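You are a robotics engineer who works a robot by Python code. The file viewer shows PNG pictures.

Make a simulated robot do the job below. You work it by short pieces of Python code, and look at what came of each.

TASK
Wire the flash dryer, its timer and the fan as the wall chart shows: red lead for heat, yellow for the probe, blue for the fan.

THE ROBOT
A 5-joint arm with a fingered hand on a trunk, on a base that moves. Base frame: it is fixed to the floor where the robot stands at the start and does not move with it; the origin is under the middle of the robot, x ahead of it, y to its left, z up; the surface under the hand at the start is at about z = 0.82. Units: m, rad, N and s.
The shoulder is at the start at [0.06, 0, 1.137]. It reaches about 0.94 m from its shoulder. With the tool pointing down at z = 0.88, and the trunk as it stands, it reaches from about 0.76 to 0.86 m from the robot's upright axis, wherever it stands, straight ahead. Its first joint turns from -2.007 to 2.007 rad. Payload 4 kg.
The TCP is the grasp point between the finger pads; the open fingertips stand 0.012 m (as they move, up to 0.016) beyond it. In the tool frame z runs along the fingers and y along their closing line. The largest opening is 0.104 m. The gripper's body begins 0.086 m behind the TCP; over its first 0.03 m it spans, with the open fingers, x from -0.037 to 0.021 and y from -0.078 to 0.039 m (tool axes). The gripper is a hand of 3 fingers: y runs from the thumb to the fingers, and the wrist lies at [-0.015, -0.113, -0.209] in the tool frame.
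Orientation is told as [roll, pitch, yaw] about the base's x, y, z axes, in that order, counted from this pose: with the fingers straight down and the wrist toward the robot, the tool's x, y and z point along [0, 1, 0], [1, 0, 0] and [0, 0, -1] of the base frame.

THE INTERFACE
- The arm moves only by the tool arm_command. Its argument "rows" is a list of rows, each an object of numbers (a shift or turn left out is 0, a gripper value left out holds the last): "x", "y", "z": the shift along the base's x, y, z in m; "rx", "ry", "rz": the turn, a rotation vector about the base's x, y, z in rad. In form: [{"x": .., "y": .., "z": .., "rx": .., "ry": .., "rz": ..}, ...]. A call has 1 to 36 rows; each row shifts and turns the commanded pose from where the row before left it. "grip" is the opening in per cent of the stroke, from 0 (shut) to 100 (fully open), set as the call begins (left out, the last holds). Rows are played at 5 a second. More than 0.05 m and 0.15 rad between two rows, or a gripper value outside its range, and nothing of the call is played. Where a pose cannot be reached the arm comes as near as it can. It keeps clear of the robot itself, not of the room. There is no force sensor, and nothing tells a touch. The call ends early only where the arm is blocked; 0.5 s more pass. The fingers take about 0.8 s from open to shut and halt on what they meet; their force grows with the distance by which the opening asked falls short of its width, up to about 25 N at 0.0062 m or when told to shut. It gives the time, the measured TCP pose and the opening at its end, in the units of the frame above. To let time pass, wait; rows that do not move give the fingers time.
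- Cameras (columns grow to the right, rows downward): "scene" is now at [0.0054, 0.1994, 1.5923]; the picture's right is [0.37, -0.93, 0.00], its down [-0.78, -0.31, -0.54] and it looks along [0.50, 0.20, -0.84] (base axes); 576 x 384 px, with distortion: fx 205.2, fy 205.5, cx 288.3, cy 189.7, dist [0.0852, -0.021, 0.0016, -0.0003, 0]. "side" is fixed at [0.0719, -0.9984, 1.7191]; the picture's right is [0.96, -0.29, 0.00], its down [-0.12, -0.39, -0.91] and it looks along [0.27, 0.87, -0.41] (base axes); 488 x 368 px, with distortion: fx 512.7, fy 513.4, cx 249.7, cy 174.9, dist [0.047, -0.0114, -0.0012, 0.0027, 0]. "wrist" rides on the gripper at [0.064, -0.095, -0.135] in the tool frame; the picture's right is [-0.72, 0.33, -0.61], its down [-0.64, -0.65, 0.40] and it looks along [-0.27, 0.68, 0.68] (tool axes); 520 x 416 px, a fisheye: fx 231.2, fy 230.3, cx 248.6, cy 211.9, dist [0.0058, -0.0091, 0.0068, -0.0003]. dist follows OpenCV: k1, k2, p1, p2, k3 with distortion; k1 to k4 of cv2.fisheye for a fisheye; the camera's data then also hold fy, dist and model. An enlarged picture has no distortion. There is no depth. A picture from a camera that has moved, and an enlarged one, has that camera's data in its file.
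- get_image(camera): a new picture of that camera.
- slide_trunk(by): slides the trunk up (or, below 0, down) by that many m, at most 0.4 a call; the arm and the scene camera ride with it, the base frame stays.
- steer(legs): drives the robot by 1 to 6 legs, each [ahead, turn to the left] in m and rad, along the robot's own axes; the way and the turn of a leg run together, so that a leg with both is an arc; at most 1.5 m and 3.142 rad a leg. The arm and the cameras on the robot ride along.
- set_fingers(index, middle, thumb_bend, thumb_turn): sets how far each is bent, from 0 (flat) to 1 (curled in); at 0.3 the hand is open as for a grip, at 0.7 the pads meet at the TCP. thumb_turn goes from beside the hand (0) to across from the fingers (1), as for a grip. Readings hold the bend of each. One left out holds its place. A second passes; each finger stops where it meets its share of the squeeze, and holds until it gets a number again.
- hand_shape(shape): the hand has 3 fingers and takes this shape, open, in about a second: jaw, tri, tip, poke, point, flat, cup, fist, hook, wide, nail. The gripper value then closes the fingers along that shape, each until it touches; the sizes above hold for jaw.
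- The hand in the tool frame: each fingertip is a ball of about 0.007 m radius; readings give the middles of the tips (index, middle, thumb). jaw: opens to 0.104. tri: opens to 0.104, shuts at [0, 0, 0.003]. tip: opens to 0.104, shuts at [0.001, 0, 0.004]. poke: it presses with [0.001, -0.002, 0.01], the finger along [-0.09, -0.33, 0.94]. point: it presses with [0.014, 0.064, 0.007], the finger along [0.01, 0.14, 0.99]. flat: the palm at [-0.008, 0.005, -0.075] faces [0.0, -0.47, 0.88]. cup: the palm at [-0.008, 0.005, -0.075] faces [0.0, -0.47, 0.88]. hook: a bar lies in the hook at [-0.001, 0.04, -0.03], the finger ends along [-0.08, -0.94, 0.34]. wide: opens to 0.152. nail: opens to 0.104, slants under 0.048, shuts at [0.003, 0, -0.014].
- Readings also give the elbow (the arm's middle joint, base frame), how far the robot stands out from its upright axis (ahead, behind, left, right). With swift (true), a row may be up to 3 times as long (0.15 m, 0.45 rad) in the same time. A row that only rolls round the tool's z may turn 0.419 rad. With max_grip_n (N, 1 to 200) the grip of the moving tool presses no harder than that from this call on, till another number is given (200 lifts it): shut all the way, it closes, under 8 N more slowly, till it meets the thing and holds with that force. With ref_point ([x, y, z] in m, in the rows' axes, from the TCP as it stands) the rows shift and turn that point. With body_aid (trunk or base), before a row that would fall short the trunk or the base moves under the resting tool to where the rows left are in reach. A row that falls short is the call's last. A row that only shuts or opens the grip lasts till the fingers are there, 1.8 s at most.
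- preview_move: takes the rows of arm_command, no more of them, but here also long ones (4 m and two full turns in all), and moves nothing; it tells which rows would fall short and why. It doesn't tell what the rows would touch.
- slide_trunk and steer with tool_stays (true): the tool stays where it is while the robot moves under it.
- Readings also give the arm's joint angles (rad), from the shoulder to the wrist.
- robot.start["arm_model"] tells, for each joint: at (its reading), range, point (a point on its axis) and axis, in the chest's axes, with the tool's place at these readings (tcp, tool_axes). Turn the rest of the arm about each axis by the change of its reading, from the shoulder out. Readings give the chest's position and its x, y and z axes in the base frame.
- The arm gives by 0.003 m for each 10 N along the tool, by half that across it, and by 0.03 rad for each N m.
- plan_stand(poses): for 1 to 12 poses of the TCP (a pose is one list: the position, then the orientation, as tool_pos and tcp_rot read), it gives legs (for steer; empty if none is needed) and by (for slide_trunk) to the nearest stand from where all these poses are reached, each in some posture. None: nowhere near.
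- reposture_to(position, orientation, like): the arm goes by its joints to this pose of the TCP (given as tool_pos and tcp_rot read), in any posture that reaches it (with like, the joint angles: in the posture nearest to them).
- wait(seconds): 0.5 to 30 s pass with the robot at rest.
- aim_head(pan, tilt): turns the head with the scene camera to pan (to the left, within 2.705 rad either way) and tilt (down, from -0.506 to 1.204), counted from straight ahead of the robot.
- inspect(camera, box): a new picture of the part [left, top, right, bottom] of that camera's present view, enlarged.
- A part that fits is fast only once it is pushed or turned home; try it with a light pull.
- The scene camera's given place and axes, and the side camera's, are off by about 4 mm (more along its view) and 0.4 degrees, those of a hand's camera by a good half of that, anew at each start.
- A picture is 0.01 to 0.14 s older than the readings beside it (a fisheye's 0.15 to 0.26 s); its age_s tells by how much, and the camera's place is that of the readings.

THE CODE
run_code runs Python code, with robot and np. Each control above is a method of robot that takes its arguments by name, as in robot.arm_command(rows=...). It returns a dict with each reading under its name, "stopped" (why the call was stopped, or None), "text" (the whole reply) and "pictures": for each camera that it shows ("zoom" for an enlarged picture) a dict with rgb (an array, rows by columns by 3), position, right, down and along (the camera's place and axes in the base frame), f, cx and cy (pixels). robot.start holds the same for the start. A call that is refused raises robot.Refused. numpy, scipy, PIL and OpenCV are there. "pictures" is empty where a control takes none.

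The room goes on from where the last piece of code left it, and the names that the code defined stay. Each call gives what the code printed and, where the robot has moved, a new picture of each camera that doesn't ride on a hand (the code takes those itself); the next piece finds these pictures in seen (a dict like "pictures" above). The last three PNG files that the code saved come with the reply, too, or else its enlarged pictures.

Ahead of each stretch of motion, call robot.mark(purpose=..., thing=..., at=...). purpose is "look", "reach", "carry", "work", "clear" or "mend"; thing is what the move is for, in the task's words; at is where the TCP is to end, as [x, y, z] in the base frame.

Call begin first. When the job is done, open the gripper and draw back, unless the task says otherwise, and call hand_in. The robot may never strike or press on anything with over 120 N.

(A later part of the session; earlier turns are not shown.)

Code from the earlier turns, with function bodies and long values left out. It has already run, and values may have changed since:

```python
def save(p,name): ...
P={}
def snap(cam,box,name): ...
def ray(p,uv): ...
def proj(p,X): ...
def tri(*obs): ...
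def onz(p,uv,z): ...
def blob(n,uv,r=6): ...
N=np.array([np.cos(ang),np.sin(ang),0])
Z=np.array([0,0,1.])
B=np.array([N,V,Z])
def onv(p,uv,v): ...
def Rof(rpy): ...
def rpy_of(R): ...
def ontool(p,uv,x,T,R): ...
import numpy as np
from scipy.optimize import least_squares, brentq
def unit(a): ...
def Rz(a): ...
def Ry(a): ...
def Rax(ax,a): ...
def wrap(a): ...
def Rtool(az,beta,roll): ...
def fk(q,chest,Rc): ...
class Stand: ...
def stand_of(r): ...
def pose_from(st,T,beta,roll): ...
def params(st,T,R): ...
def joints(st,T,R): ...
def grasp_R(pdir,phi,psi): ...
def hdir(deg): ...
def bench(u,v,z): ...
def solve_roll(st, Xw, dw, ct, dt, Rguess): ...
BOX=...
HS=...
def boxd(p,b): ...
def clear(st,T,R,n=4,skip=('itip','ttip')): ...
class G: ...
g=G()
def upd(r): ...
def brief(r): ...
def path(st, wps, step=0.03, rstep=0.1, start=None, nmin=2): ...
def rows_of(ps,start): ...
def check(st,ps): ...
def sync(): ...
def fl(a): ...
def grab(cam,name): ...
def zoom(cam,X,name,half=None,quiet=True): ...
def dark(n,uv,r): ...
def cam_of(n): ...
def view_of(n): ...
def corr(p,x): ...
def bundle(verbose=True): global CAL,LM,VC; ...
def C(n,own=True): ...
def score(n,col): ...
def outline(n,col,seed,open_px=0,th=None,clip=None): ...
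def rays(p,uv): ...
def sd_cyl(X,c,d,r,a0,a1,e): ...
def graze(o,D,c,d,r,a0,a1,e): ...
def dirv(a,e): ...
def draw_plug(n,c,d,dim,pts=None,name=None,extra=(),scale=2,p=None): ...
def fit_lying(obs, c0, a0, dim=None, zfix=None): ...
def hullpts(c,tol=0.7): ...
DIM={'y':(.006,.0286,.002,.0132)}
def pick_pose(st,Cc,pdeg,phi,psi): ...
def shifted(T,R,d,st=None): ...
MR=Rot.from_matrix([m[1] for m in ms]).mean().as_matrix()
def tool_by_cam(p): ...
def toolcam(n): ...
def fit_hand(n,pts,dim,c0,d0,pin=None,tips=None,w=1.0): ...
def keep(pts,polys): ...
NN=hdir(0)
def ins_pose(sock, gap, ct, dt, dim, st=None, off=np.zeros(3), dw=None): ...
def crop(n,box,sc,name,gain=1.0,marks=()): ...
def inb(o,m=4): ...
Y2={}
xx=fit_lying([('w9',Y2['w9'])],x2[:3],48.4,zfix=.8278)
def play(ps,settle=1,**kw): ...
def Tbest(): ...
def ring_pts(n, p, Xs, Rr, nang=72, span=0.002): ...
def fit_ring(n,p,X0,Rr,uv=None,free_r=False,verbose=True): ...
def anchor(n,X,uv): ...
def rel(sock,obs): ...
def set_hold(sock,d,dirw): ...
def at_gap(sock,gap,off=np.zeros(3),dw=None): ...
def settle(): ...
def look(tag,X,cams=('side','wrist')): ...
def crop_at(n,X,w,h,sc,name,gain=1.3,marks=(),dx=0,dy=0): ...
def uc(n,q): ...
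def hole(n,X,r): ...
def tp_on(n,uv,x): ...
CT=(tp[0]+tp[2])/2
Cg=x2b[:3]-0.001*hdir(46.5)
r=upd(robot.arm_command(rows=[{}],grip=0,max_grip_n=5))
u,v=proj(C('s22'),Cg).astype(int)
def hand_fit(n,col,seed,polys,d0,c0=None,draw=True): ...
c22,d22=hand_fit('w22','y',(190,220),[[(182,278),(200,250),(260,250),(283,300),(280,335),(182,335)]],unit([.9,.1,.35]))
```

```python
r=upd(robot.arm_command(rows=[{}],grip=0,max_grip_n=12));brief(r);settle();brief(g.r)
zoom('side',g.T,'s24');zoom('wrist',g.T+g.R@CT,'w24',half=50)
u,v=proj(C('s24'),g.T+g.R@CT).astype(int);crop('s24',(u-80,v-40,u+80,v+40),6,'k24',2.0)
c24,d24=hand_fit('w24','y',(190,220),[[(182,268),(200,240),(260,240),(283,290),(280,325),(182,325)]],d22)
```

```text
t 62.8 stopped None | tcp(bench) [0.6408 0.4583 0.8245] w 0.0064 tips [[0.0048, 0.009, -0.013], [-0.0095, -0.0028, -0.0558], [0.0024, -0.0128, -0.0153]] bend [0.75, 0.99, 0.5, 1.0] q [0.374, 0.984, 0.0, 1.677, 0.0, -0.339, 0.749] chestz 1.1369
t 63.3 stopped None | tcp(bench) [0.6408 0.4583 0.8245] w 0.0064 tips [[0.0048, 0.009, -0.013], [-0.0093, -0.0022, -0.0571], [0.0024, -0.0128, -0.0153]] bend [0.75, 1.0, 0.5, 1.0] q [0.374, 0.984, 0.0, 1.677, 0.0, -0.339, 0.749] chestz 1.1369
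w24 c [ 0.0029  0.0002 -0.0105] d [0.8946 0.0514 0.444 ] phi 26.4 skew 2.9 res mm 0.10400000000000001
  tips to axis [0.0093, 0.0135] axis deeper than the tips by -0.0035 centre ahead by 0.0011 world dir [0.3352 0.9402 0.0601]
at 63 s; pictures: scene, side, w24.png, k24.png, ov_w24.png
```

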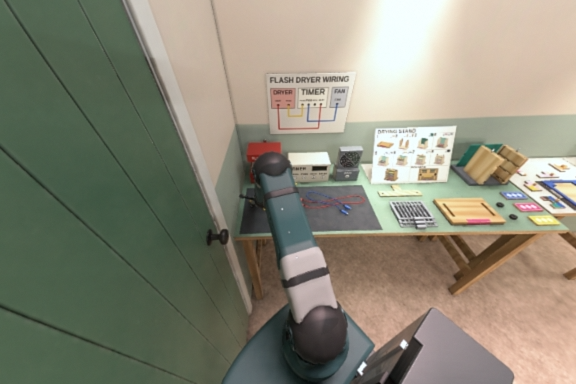

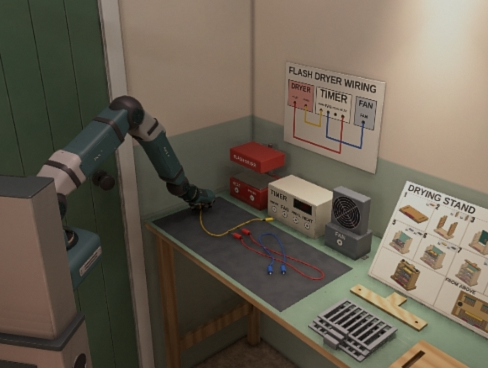

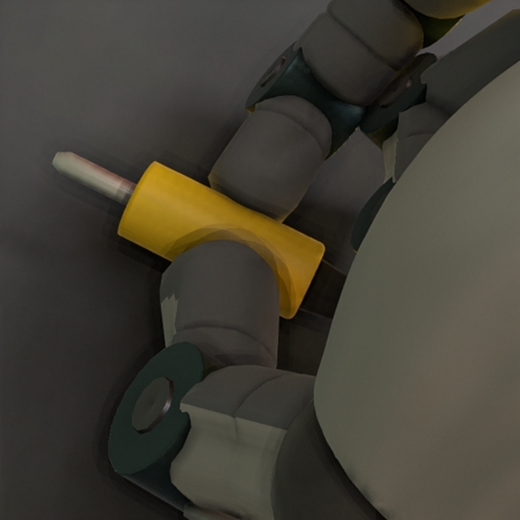

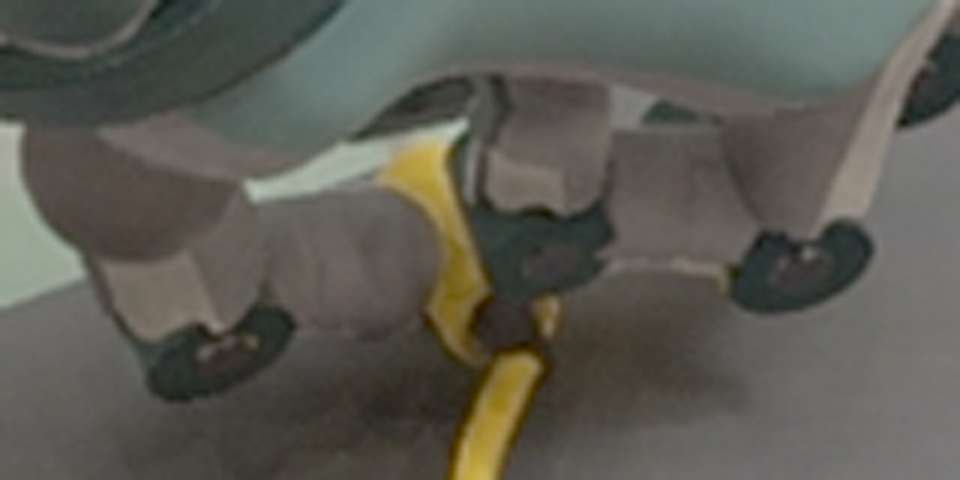

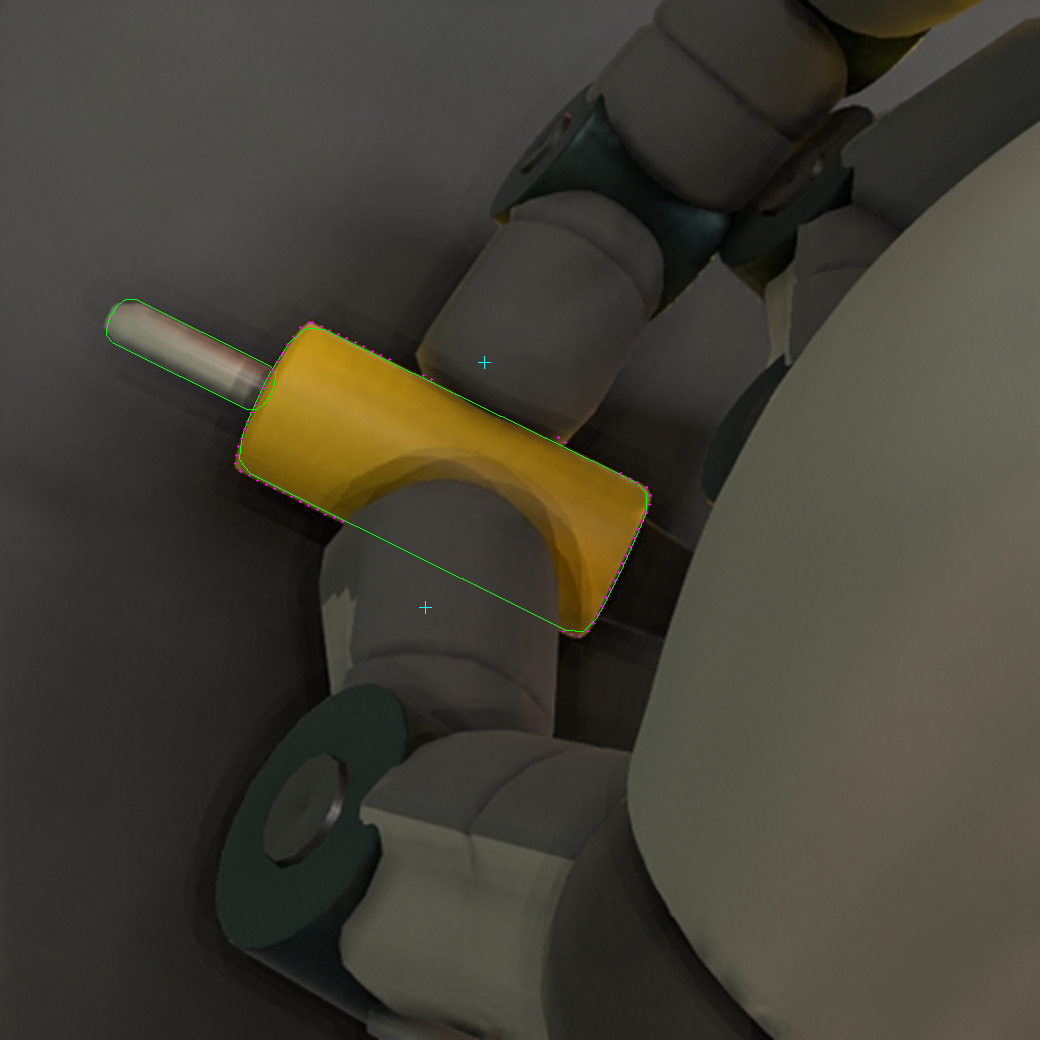

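```python
pts=[(103,286),(106,305),(120,322),(150,334),(200,342),(250,345),(285,342),(306,332),(313,315),(310,290),(302,260),(298,230),(300,205),(310,189),(326,180)]
Q=np.array([onz(C('c17'),q,.8245) for q in pts]);print('cable',np.linalg.norm(np.diff(Q,axis=0),axis=1).sum(),B@Q[0],B@Q[-1])
Tb,Rb=Tbest();camw=Tb+Rb@toolcam('w24')['position']
zoom('scene',camw,'c24c');crop_at('c24c',camw,100,80,8,'k24c',1.6,[proj(C('c24c'),camw)]+[proj(C('c24c'),camw+.012*Rb@e) for e in (MR[:,0],-MR[:,0],MR[:,1],-MR[:,1],-MR[:,2])])
zoom('side',bench(.8,.38,.98),'s24h')
crop('w2',(60,40,280,240),4,'k2h',1.2)
```

```text
cable 0.410652668447292 [0.6273 0.4361 0.8245] [0.7558 0.2344 0.8245]
k24c crop origin 235 146 scale 8
at 63 s; pictures: k24c.png, s24h.png, k2h.png
```

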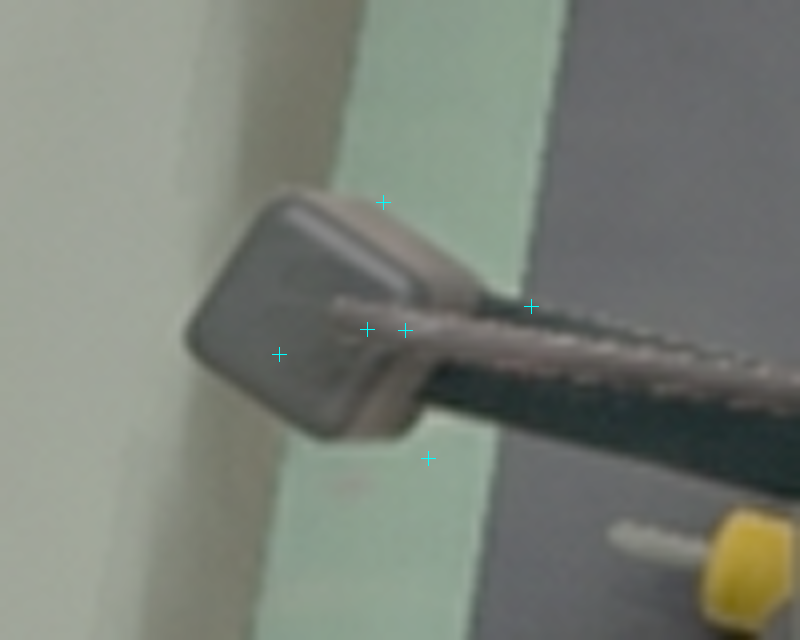

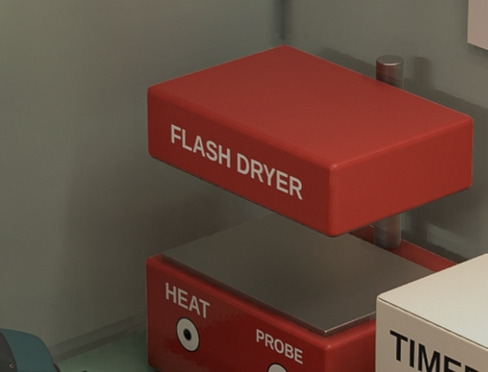

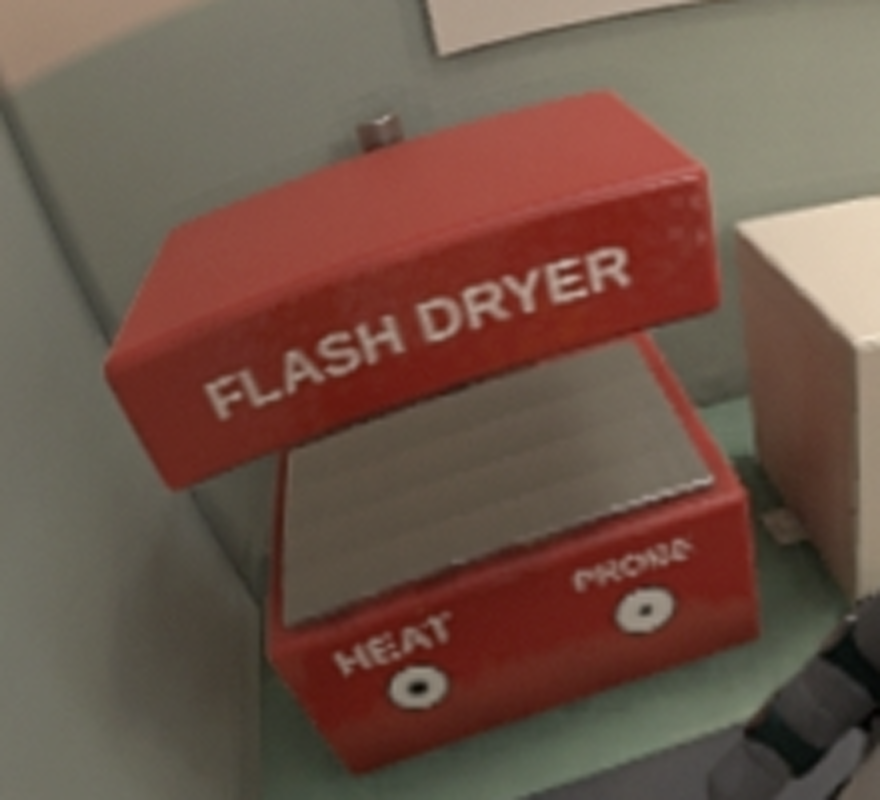

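```python
def onu(p,uv,u):
    o,d=ray(p,uv);return o+d*(u-o@N)/(d@N)
for nm,s_,w_,c_ in (('TR',(332,166),(707,172),(287,33)),('BR',(331,237),(720,308),(292,89)),('TL',(148,88),(105,363),None),('BL',(149,155),(173,492),(47,94))):
    ob=[(C('s24h'),s_),(C('w2'),(60+w_[0]/4-.5,40+w_[1]/4-.5))]+([(C('c_u1'),c_)] if c_ else [])
    X,e=tri(*ob);print(nm,B@X,e,B@onu(C('s24h'),s_,.7956))
BOX.update({'dryer':((.7956,.30,.82),(1,.48,.905)),'hood':((.7956,.30,.972),(1,.482,1.03)),'timer':((.7956,.03,.82),(1,.26,.947)),'fan':((.7956,-.145,.82),(1,-.005,.905)),'table':((.44,-2,.7),(2,.535,.8222))})
cp=toolcam('w24')
HS.pop('cam2');HS['cam']=(tuple(cp['position']-.008*cp['along']),.013);HS['camb']=(tuple(cp['position']-.026*cp['along']),.013)
ct,dt=np.array([.0035,-.001,-.0125]),unit([.885,.055,.465])
for k in ('dP','tP'):
    T,R=ins_pose(LM[k],-.013,ct,dt,DIM['y']);print(k,B@T,joints(g.st,T,R)[0],clear(g.st,T,R,6),'psi',np.degrees(np.arcsin(R[2,1])),'cam',B@(T+R@cp['position']))
```

```text
TR [0.8011 0.301  1.0198] [0.0015, 0.0015, 0.0026] [0.7956 0.2973 1.0225]
BR [0.8002 0.3024 0.9733] [0.0004, 0.0008, 0.0005] [0.7956 0.2977 0.9759]
TL [0.7999 0.4764 1.0206] [0.0009, 0.0009] [0.7956 0.471  1.0223]
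BL [0.8027 0.4798 0.9719] [0.0004, 0.001, 0.0009] [0.7956 0.4712 0.9761]
dP [0.784  0.353  0.8509] [0.5459 1.2579 0.     0.8549 0.     0.6104 1.9517] [(0.0068, 'iPIP', 'dryer'), (0.0086, 'iDIP', 'dryer'), (0.0107, 'iPIP', 'table'), (0.012, 'tIP', 'dryer'), (0.0132, 'cam', 'hood'), (0.0157, 'mPIP', 'table')] psi -42.11011516864431 cam [0.7703 0.3218 1.0238]
tP [0.784  0.2321 0.8504] [0.7078 1.2408 0.     0.8841 0.     0.6004 1.7747] [(0.0058, 'iPIP', 'timer'), (0.0085, 'iDIP', 'timer'), (0.0119, 'tIP', 'timer'), (0.0144, 'iPIP', 'table'), (0.015, 'iMCP', 'timer'), (0.0181, 'mPIP', 'table')] psi -38.0123952347357 cam [0.7704 0.2135 1.025 ]
at 63 s; pictures: none, as the robot has not moved
```

```python
def grip_at(Gp,R=None,ct_=None):
    R=g.Rc if R is None else R;c=ct if ct_ is None else ct_
    _,b,r_,_=params(g.st,g.Tc,g.Rc);T=Gp-R@c
    for _ in range(4): R=pose_from(g.st,T,b,r_);T=Gp-R@c
    return T,pose_from(g.st,T,b,r_)
ps=path(g.st,[grip_at(bench(.645,.445,.90)),grip_at(bench(.675,.42,1.13)),grip_at(bench(.695,.44,1.22))],step=.03)
ps+=path(g.st,[grip_at(bench(.70,.45,1.272))],step=.007,start=ps[-1]);check(g.st,ps)
robot.mark(purpose='mend',thing='yellow lead: draw its fallen plug away from the timer',at=fl(ps[-1][0]))
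play(ps,settle=0);settle()
zoom('side',bench(.69,.4,.87),'s25',half=60);zoom('scene',bench(.69,.4,.87),'c25',half=60)
```

```text
29 rows; least clearance (0.0159, 'tIP', 'table') joint margins [1.5154 0.7916 0.8401 1.3105 2.2507]
t 69.2 stopped None | tcp(bench) [0.7024 0.4523 1.2586] w 0.0057 tips [[0.0048, 0.009, -0.013], [-0.0093, -0.0022, -0.0571], [0.0024, -0.0128, -0.0153]] bend [0.75, 1.0, 0.5, 1.0] q [0.407, 0.518, 0.0, 1.107, 0.0, 0.696, 0.754] chestz 1.1369
  off the aim: pos [ 0.0002 -0.0004 -0.0008] rot [ 0.0018  0.0009 -0.0044]
at 70 s; pictures: scene, side, s25.png, c25.png
```

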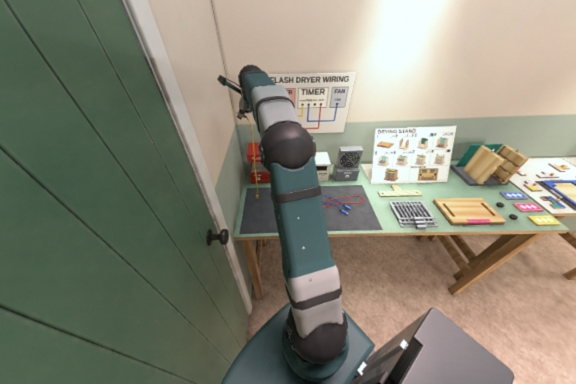

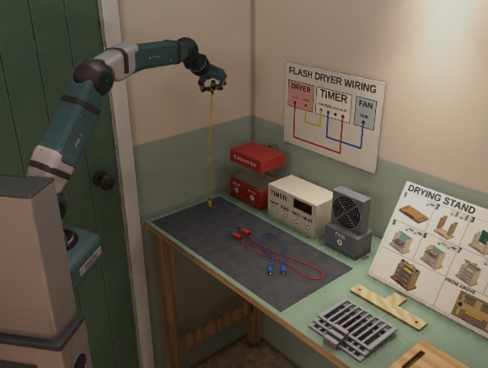

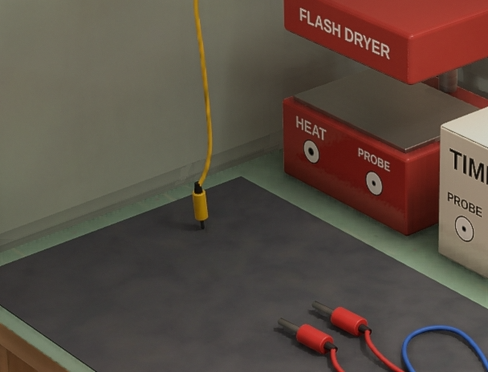

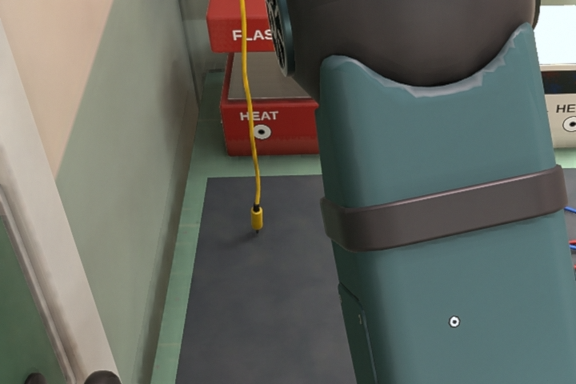

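```python
for a_,b_ in (((202,229),(257,234)),((198,190),(257,208)),((209,150),(258,185))):
    X,e=tri((C('s25'),a_),(C('c25'),b_));print(B@X,e)
zoom('side',g.T,'s25h');zoom('wrist',g.T+g.R@CT,'w25',half=50)
```

```text
[0.6638 0.4344 0.8239] [0.0001, 0.0001]
[0.658  0.4295 0.8686] [0.0008, 0.0008]
[0.6647 0.4251 0.9035] [0.0046, 0.0046]
at 70 s; pictures: s25h.png, w25.png
```

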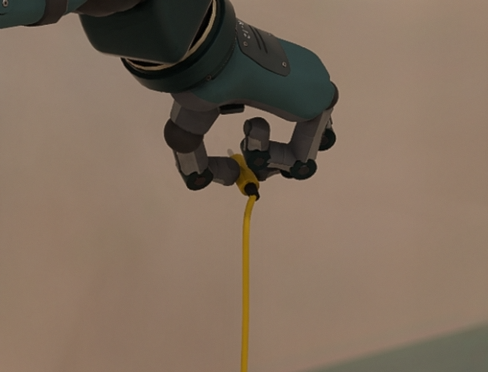

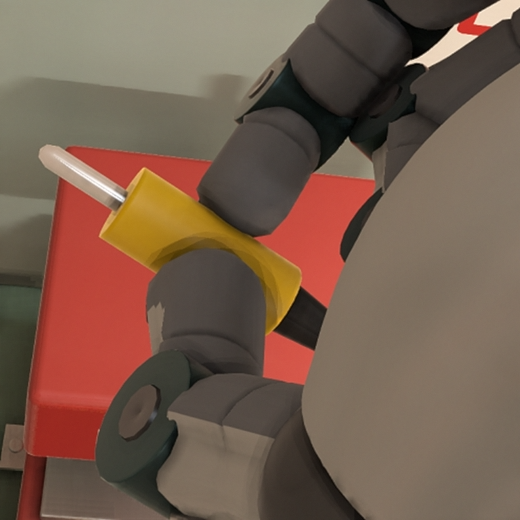

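```python
def sc2(n,col):
    im=P[n]['rgb'].astype(float);r,gg,b=im[...,0],im[...,1],im[...,2]
    return {'y':np.minimum(r,gg)-b,'r':r-np.maximum(gg,b),'b':b-r}[col]
c25,d25=hand_fit('w25','y',(165,220),[[(152,275),(180,240),(250,245),(270,290),(264,335),(152,335)]],unit([1,.05,.1]))
Tb,Rb=Tbest()
crop_at('s25h',Tb+Rb@c25,100,80,9,'k25h',1.6,[proj(C('s25h'),Tb+Rb@(c25+d25*a)) for a in (-.0143,.0268)])
```

```text
w25 c [ 0.0039 -0.0014 -0.0105] d [0.9584 0.0683 0.2773] phi 16.1 skew 3.9 res mm 0.11599999999999999
  tips to axis [0.0107, 0.0119] axis deeper than the tips by -0.0033 centre ahead by 0.0014 world dir [0.3756 0.8948 0.2415]
k25h crop origin 192 134 scale 9
at 70 s; pictures: ov_w25.png, k25h.png
```

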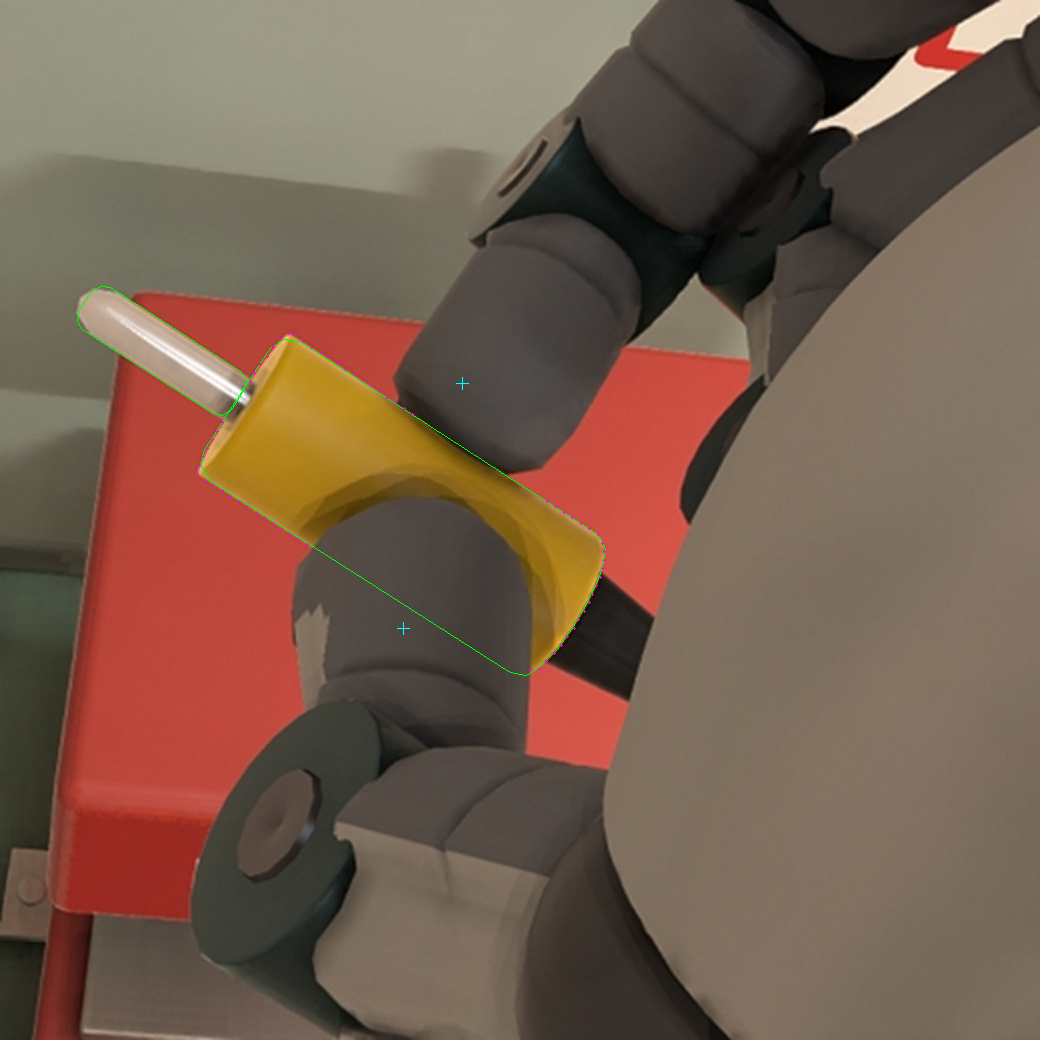

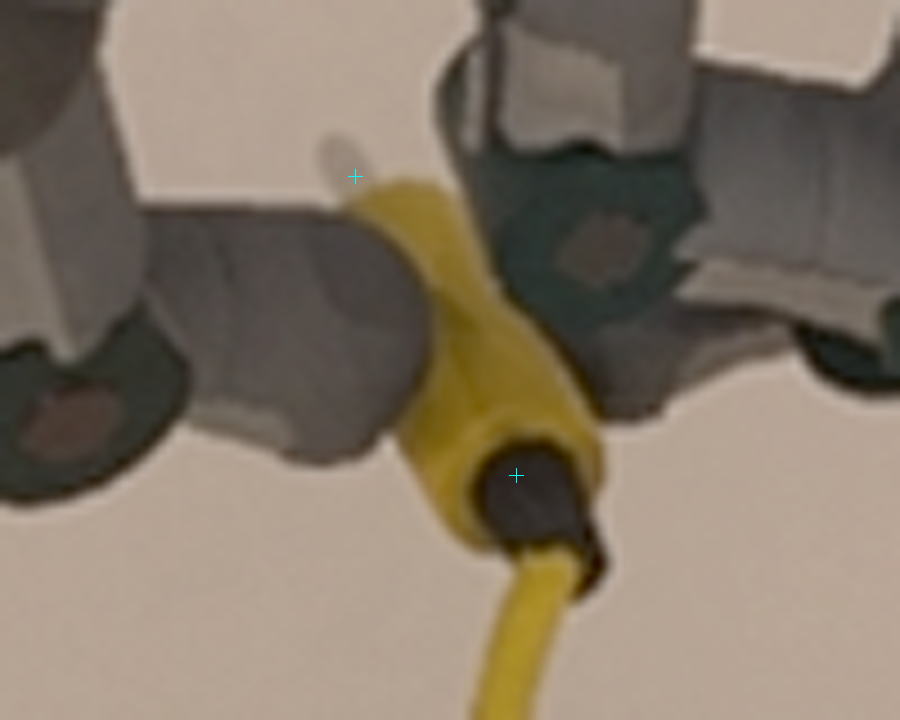

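```python
ps=path(g.st,[grip_at(bench(.64,.34,1.248)),grip_at(bench(.59,.275,1.17)),grip_at(bench(.555,.305,1.02)),grip_at(bench(.63,.32,.92)),grip_at(bench(.715,.315,.852))],step=.028);check(g.st,ps)
robot.mark(purpose='mend',thing='yellow lead: lay its free plug on the mat',at=fl(ps[-1][0]))
play(ps,settle=0);settle()
zoom('side',bench(.66,.33,.84),'s26',half=50);zoom('scene',bench(.66,.36,.84),'c26');zoom('wrist',g.T+g.R@CT,'w26',half=50)
```

```text
31 rows; least clearance (0.0252, 'tIP', 'table') joint margins [1.3013 0.4661 0.386  1.3178 2.2506]
t 76.8 stopped None | tcp(bench) [0.7174 0.3166 0.8396] w 0.0052 tips [[0.0036, 0.0077, -0.0128], [-0.0089, -0.0032, -0.057], [0.0045, -0.0127, -0.0151]] bend [0.75, 1.0, 0.5, 1.0] q [0.597, 1.03, 0.0, 1.503, 0.0, -0.215, 0.749] chestz 1.1369
  off the aim: pos [-0.0002 -0.0006  0.0002] rot [-0.0031 -0.0001  0.0017]
at 77 s; pictures: scene, side, s26.png, c26.png, w26.png
```

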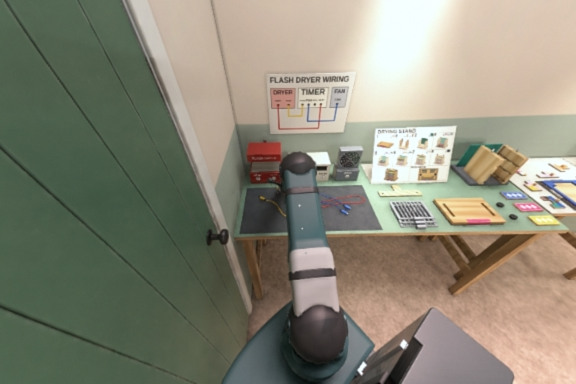

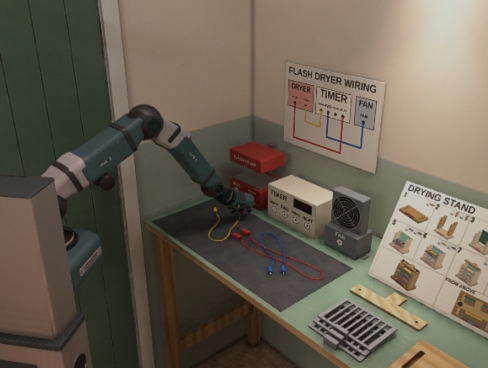

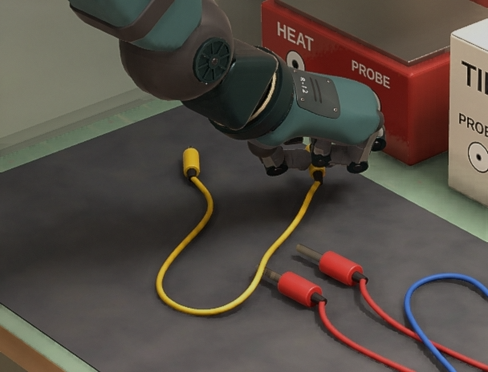

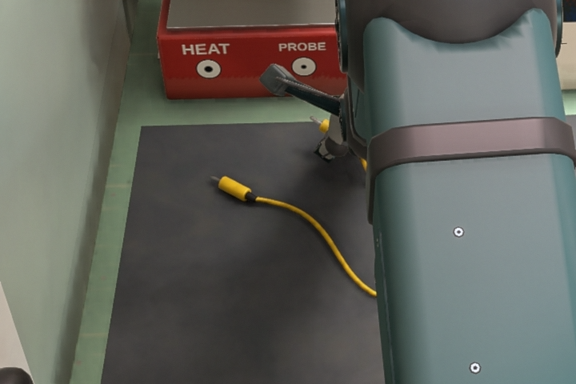

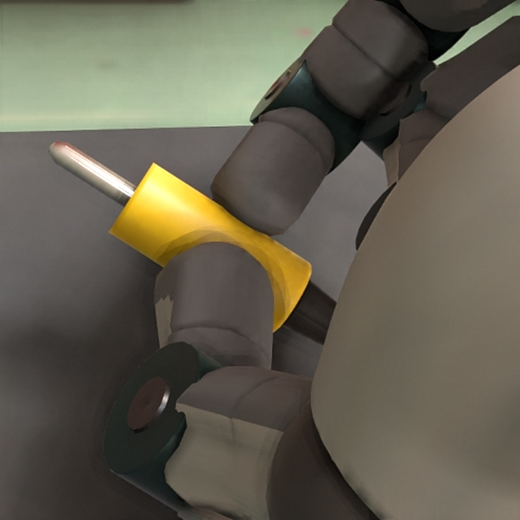

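```python
c26,d26=hand_fit('w26','y',(165,210),[[(158,270),(185,235),(255,238),(278,285),(272,335),(158,335)],[(205,185),(285,225),(275,243),(210,215)]],unit([1,.05,.2]),draw=False)
CT=np.array([.003,-.002,-.0143])
Cg=bench(.715,.315,.8300)
Tg,Rg,a=pick_pose(g.st,Cg,60,32,1.0);print(a,clear(g.st,Tg,Rg,5))
ps=path(g.st,[shifted(Tg,Rg,.008*Z),(Tg,Rg)],step=.006,rstep=.03)
robot.mark(purpose='mend',thing='yellow plug: level it in the fingers on the mat',at=fl(Tg))
play(ps,settle=0,grip=0,max_grip_n=5);settle();brief(g.r)
Tb,Rb=Tbest();print(B@(Tb-g.Tc),[(Tb+Rb@np.array(t))[2] for t in g.r['fingertips']])
zoom('side',g.T,'s27');crop_at('s27',Cg,140,80,7,'k27',1.9);zoom('wrist',g.T+g.R@CT,'w27',half=50)
c27,d27=hand_fit('w27','y',(175,210),[[(158,270),(185,235),(255,238),(278,285),(272,335),(158,335)],[(205,185),(285,225),(275,243),(210,215)]],unit([.88,.05,.45]))
```

```text
w26 c [ 0.0028  0.0005 -0.0078] d [0.9576 0.0668 0.2802] phi 16.3 skew 3.8 res mm 0.057999999999999996
  tips to axis [0.0088, 0.0152] axis deeper than the tips by -0.0059 centre ahead by 0.0007 world dir [0.5315 0.8132 0.2369]
58.809874984905946 [(0.0017, 'tIP', 'table'), (0.0065, 'iDIP', 'table'), (0.0078, 'mPIP', 'table'), (0.009, 'mDIP', 'table'), (0.0176, 'iPIP', 'table')]
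t 78.6 stopped None | tcp(bench) [0.721  0.3167 0.8182] w 0.0059 tips [[0.0026, 0.0089, -0.0132], [-0.0092, -0.0048, -0.0539], [0.0045, -0.0127, -0.0151]] bend [0.75, 0.97, 0.5, 1.0] q [0.597, 1.086, 0.0, 1.478, 0.0, -0.264, 0.789] chestz 1.137
  off the aim: pos [ 0.0015 -0.0014  0.0019] rot [-0.0012 -0.0011  0.0004]
t 79.1 stopped None | tcp(bench) [0.7213 0.3165 0.8179] w 0.0054 tips [[0.0046, 0.0098, -0.0136], [-0.0092, -0.0048, -0.0539], [0.0045, -0.0127, -0.0151]] bend [0.75, 0.97, 0.5, 1.0] q [0.599, 1.086, 0.0, 1.477, 0.0, -0.264, 0.789] chestz 1.137
[ 0.0007 -0.0009  0.0018] [np.float64(0.8322582441797395), np.float64(0.8588501085409287), np.float64(0.8330535691103201)]
k27 crop origin 169 135 scale 7
w27 c [ 0.0031 -0.0003 -0.0087] d [0.8815 0.0174 0.4719] phi 28.2 skew 1.0 res mm 0.034999999999999996
  tips to axis [0.0113, 0.0139] axis deeper than the tips by -0.0056 centre ahead by 0.0014 world dir [0.5301 0.8453 0.0667]
at 79 s; pictures: scene, side, k27.png, w27.png, ov_w27.png
```

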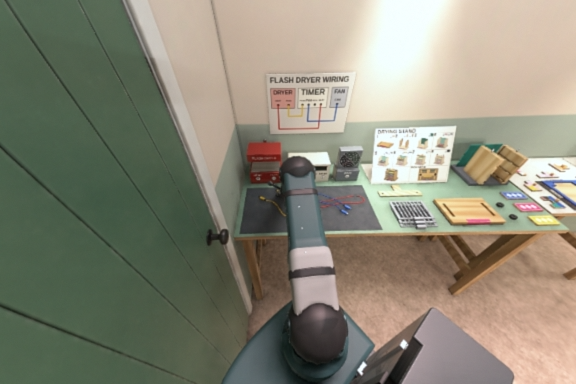

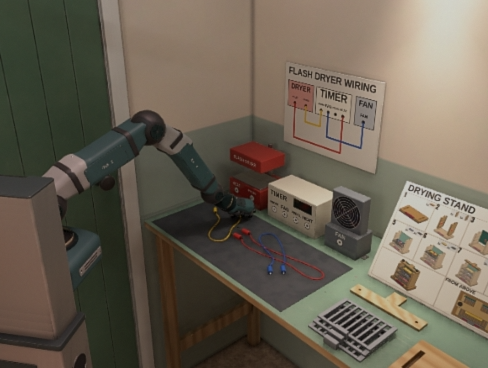

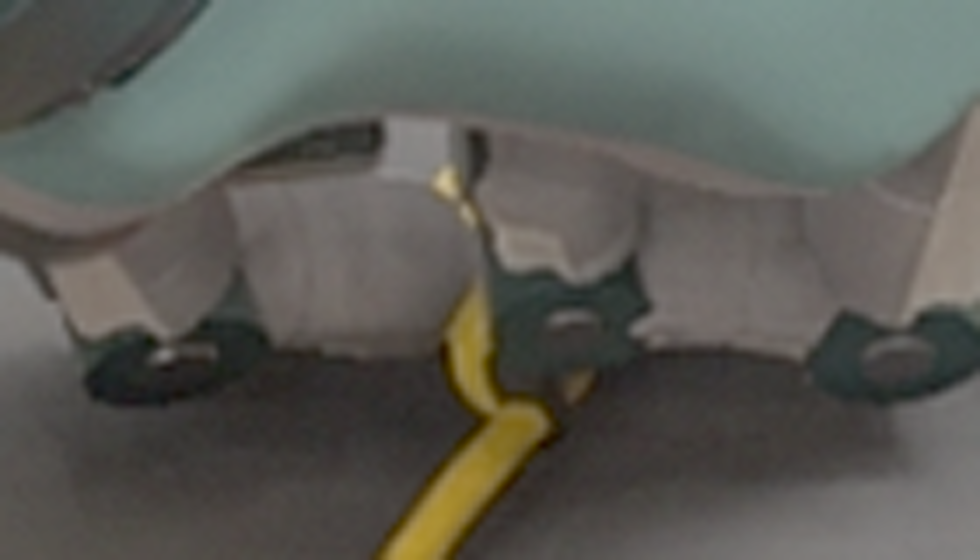

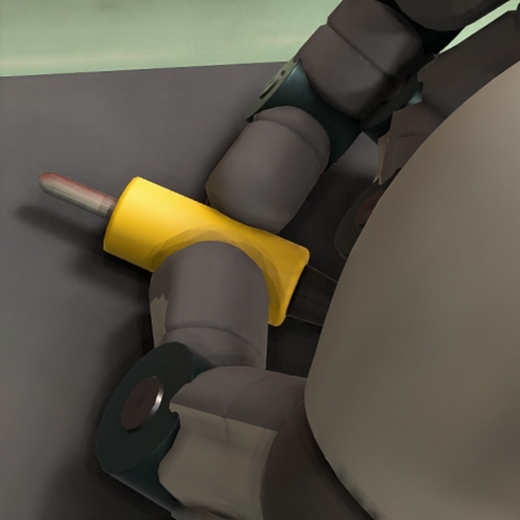

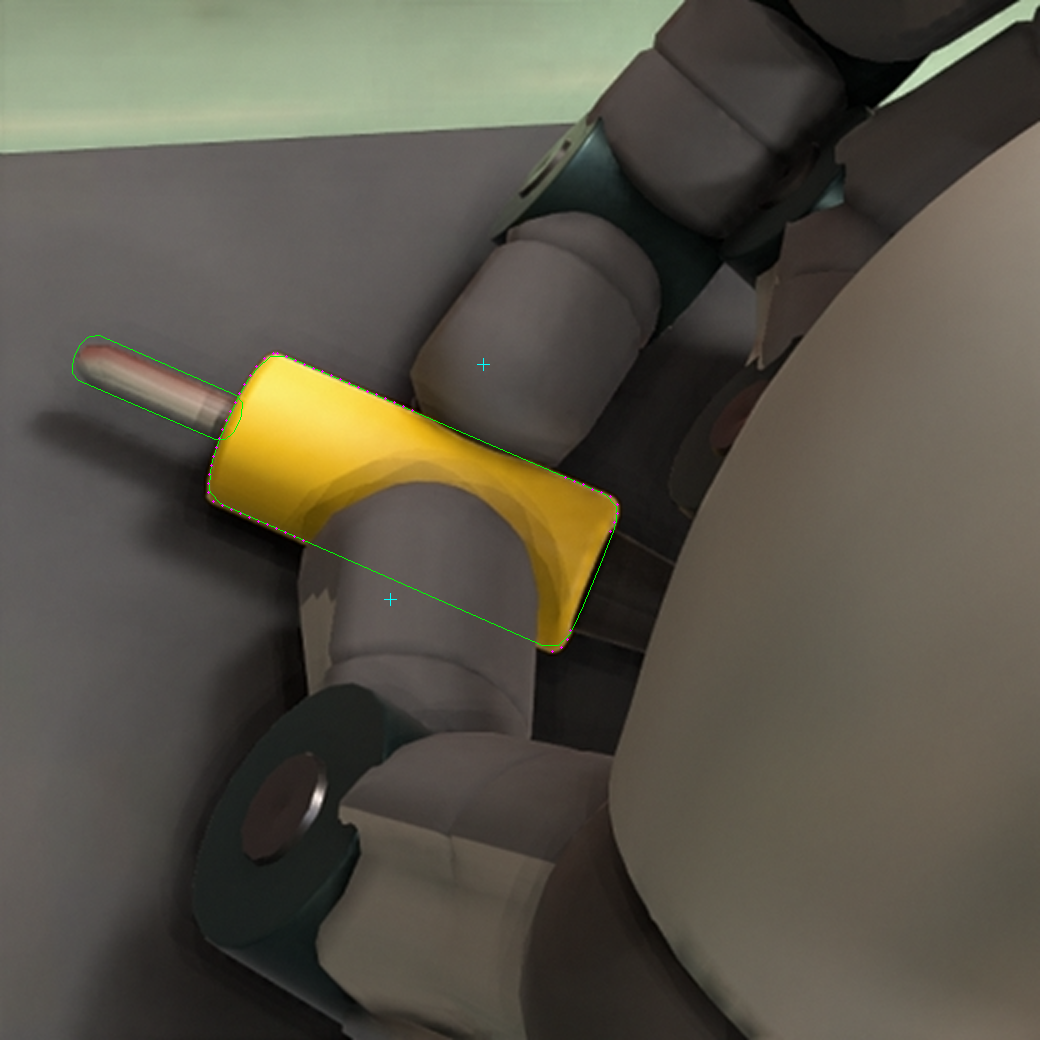

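```python
T1,R1=shifted(g.Tc,g.Rc,-.002*hdir(59)+.0005*Z)
play([(g.Tc,g.Rc),(g.Tc,g.Rc),(T1,R1)],settle=1,grip=19)
Tb,Rb=Tbest();print(B@(Tb-g.Tc),[(Tb+Rb@np.array(t))[2] for t in g.r['fingertips']])
zoom('wrist',g.T+g.R@CT,'w28',half=50)
r=upd(robot.arm_command(rows=[{}],grip=0,max_grip_n=5));brief(r)
play([shifted(g.Tc,g.Rc,h*Z) for h in (.003,.008,.014,.018)],settle=0);settle()
zoom('wrist',g.T+g.R@CT,'w29',half=50)
c29,d29=hand_fit('w29','y',(175,210),[[(158,270),(185,235),(255,238),(278,285),(272,335),(158,335)],[(205,185),(285,225),(275,243),(210,215)]],unit([.88,.05,.45]))
```

```text
t 80.7 stopped None | tcp(bench) [0.7181 0.3171 0.8164] w 0.02 tips [[0.0031, 0.017, -0.0124], [-0.0087, -0.0045, -0.048], [0.0015, -0.0187, -0.0153]] bend [0.72, 0.93, 0.5, 1.0] q [0.6, 1.086, 0.0, 1.485, 0.0, -0.269, 0.787] chestz 1.1369
  off the aim: pos [-0.0004  0.0006 -0.0004] rot [-0.0033  0.0013  0.0007]
[-0.0006 -0.     -0.0008] [np.float64(0.8284331979494062), np.float64(0.8520838232295074), np.float64(0.8294609390467949)]
t 82.0 stopped None | tcp(bench) [0.7181 0.3172 0.8161] w 0.0082 tips [[0.0039, 0.0092, -0.0136], [-0.0089, -0.004, -0.0521], [0.0031, -0.013, -0.0161]] bend [0.75, 0.96, 0.5, 1.0] q [0.599, 1.086, 0.0, 1.485, 0.0, -0.269, 0.787] chestz 1.1369
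t 83.1 stopped None | tcp(bench) [0.7189 0.3144 0.834 ] w 0.0057 tips [[0.0032, 0.0088, -0.0126], [-0.0087, -0.0041, -0.0559], [0.0017, -0.0132, -0.0145]] bend [0.75, 0.99, 0.5, 1.0] q [0.6, 1.044, 0.0, 1.506, 0.0, -0.25, 0.787] chestz 1.1369
  off the aim: pos [ 0.0004 -0.002  -0.0008] rot [-0.0035 -0.0009  0.0027]
w29 c [ 0.0047  0.0002 -0.0085] d [ 0.8866 -0.0493  0.4598] phi 27.4 skew -2.8 res mm 0.06
  tips to axis [0.009, 0.0142] axis deeper than the tips by -0.0034 centre ahead by 0.0042 world dir [0.4718 0.8784 0.0764]
at 84 s; pictures: scene, side, w28.png, w29.png, ov_w29.png
```

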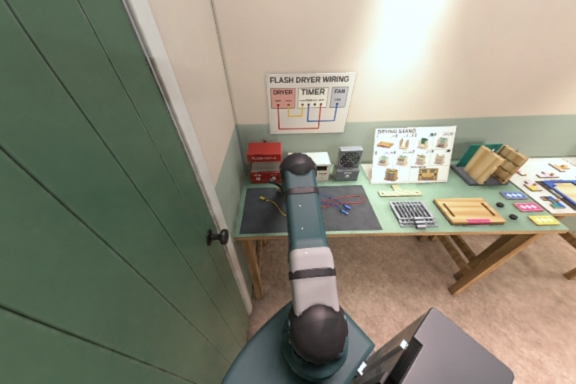

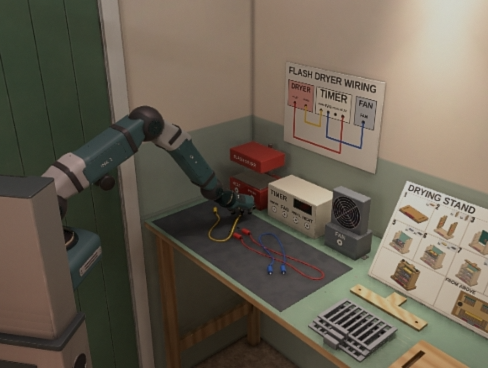

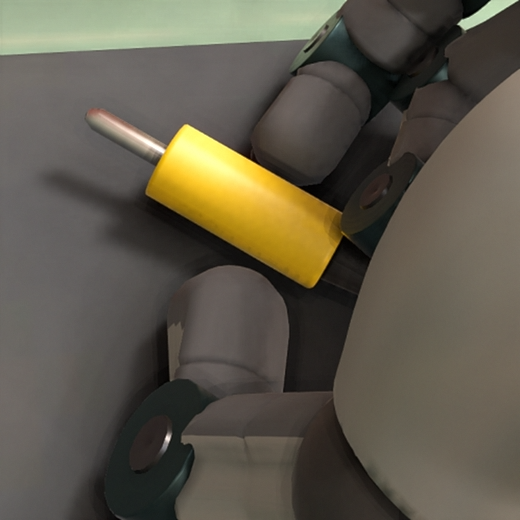

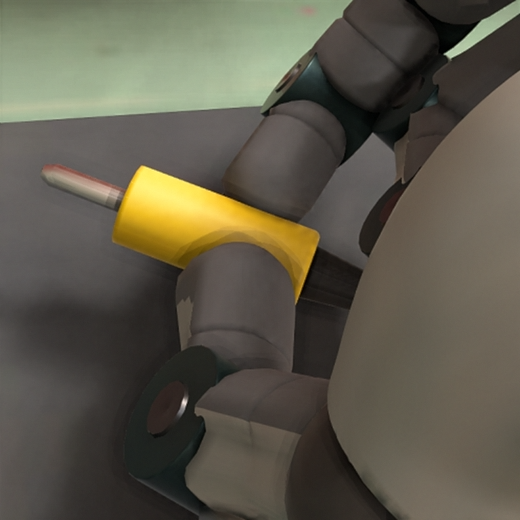

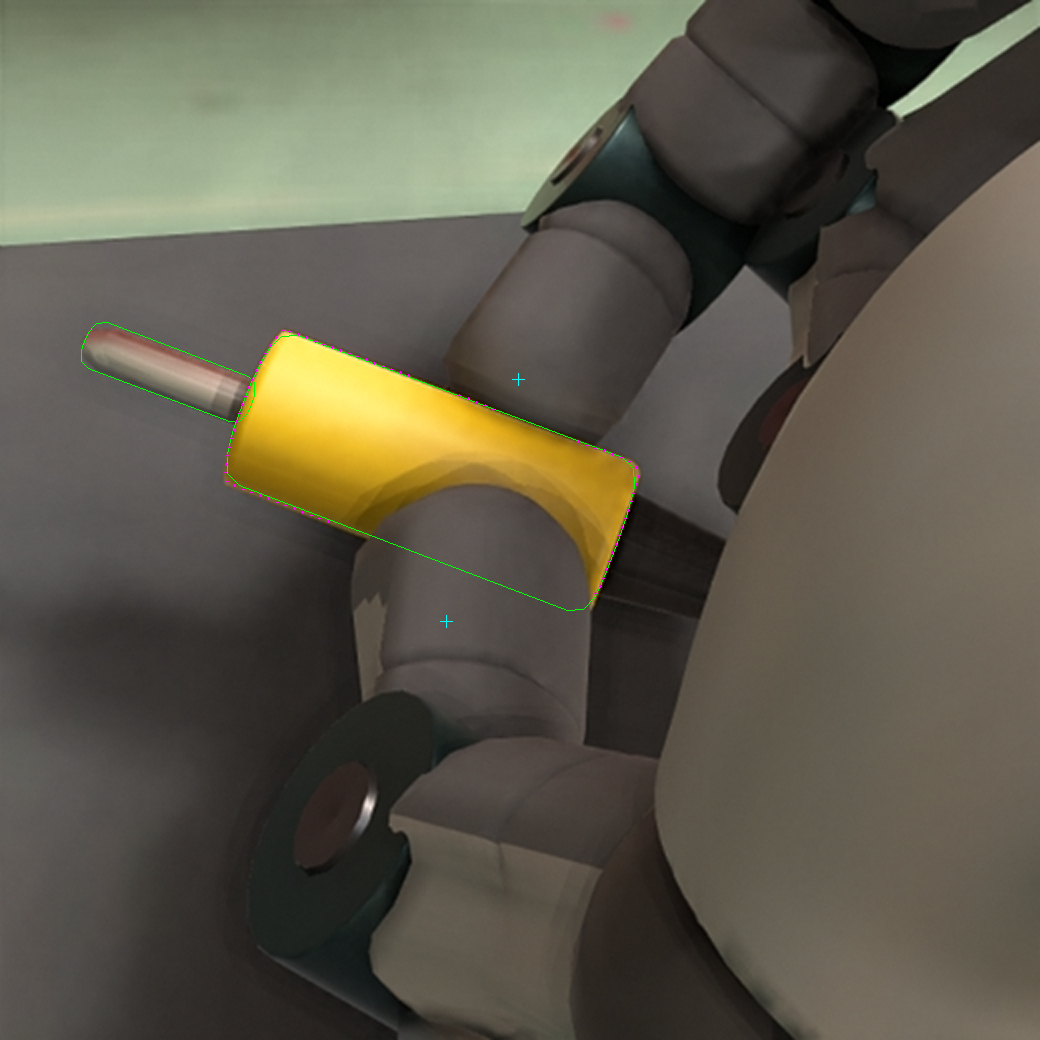

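```python
RR=[rays(C(n),Y2[n]) for n in ('w9','w10')]
def res(x): return np.concatenate([graze(o,D,np.r_[x[2*i:2*i+2],.828],dirv(x[4],0),x[5],-x[6]/2,x[6]/2,x[7])/.0001 for i,(o,D) in enumerate(RR)])
s=least_squares(res,np.r_[xx[:2],xx[:2],48.4,.0059,.0286,.001],loss='soft_l1',x_scale=[1e-3]*4+[1,1e-3,1e-3,1e-3]);print(s.x*np.r_[1,1,1,1,1,1000,1000,1000],np.median(np.abs(s.fun))*.1)
DIM['y']=(s.x[5],s.x[6],.0018,.0128);EDGE=s.x[7]
def fit_hand(n,pts,dim,c0,d0,extra=None):
    p=toolcam(n);o,D=rays(p,pts);e1=unit(np.cross(d0,[0,1,0]));e2=np.cross(d0,e1);rb,lb,rp,lp=dim
    def un(x): return x[:3],unit(d0+x[3]*e1+x[4]*e2)
    def res(x):
        c,d=un(x);out=list(graze(o,D,c,d,rb,-lb/2,lb/2,EDGE)/.0001)+[x[3]/.15,x[4]/.15]
        return out+(list(extra(c,d)) if extra else [])
    s=least_squares(res,np.r_[c0,0,0],loss='soft_l1',x_scale=[1e-3]*3+[.02,.02]);c,d=un(s.x)
    print(n,'c',c,'d',d,'phi',np.degrees(np.arctan2(d[2],d[0])).round(1),'skew',np.degrees(np.arcsin(d[1])).round(1),'res mm',round(np.median(np.abs(s.fun))*.1,3))
    return c,d
PY=[[(158,270),(185,235),(255,238),(278,285),(272,335),(158,335)],[(205,185),(285,225),(275,243),(210,215)]]
hand_fit('w21','y',(200,215),[[(205,280),(290,290),(290,360),(200,330)]],unit([.78,.42,.45]),draw=False)
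hand_fit('w27','y',(175,210),PY,unit([.88,.05,.45]),draw=False)
c29,d29=hand_fit('w29','y',(175,210),[[(180,270),(205,235),(275,238),(296,285),(292,335),(178,335)]],unit([.88,.05,.45]))
ct,dt=c29,d29
for k in ('dP',):
    T,R=ins_pose(LM[k],-.013,ct,dt,DIM['y']);print(k,B@T,joints(g.st,T,R)[0],clear(g.st,T,R,6),'psi',np.degrees(np.arcsin(R[2,1])),'cam',B@(T+R@cp['position']))
```

```text
[ 0.3949  0.6764  0.3952  0.6759 48.1088  5.8906 27.7054  0.4463] 0.02122424500813902
w21 c [ 0.0023  0.0003 -0.0132] d [0.7734 0.4555 0.4408] phi 29.7 skew 27.1 res mm 0.012
  tips to axis [0.0071, 0.0115] axis deeper than the tips by -0.0002 centre ahead by 0.0012 world dir [0.8495 0.5258 0.0429]
w27 c [ 0.0038 -0.0016 -0.0104] d [0.8454 0.0663 0.5299] phi 32.1 skew 3.8 res mm 0.027
  tips to axis [0.0106, 0.0116] axis deeper than the tips by -0.0019 centre ahead by 0.0029 world dir [ 0.5731  0.8195 -0.0026]
w29 c [ 0.0059 -0.0022 -0.0116] d [ 0.8786 -0.0282  0.4767] phi 28.5 skew -1.6 res mm 0.035
  tips to axis [0.0109, 0.0112] axis deeper than the tips by -0.0001 centre ahead by 0.004 world dir [0.4913 0.8691 0.0582]
dP [0.7822 0.3525 0.85  ] [0.5434 1.2751 0.     0.8096 0.     0.6822 2.0303] [(0.0086, 'iPIP', 'table'), (0.0088, 'cam', 'hood'), (0.011, 'tIP', 'dryer'), (0.0128, 'iPIP', 'dryer'), (0.013, 'iDIP', 'dryer'), (0.015, 'iDIP', 'table')] psi -43.60859093680414 cam [0.7743 0.3177 1.0225]
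at 84 s; pictures: ov_w29.png
```

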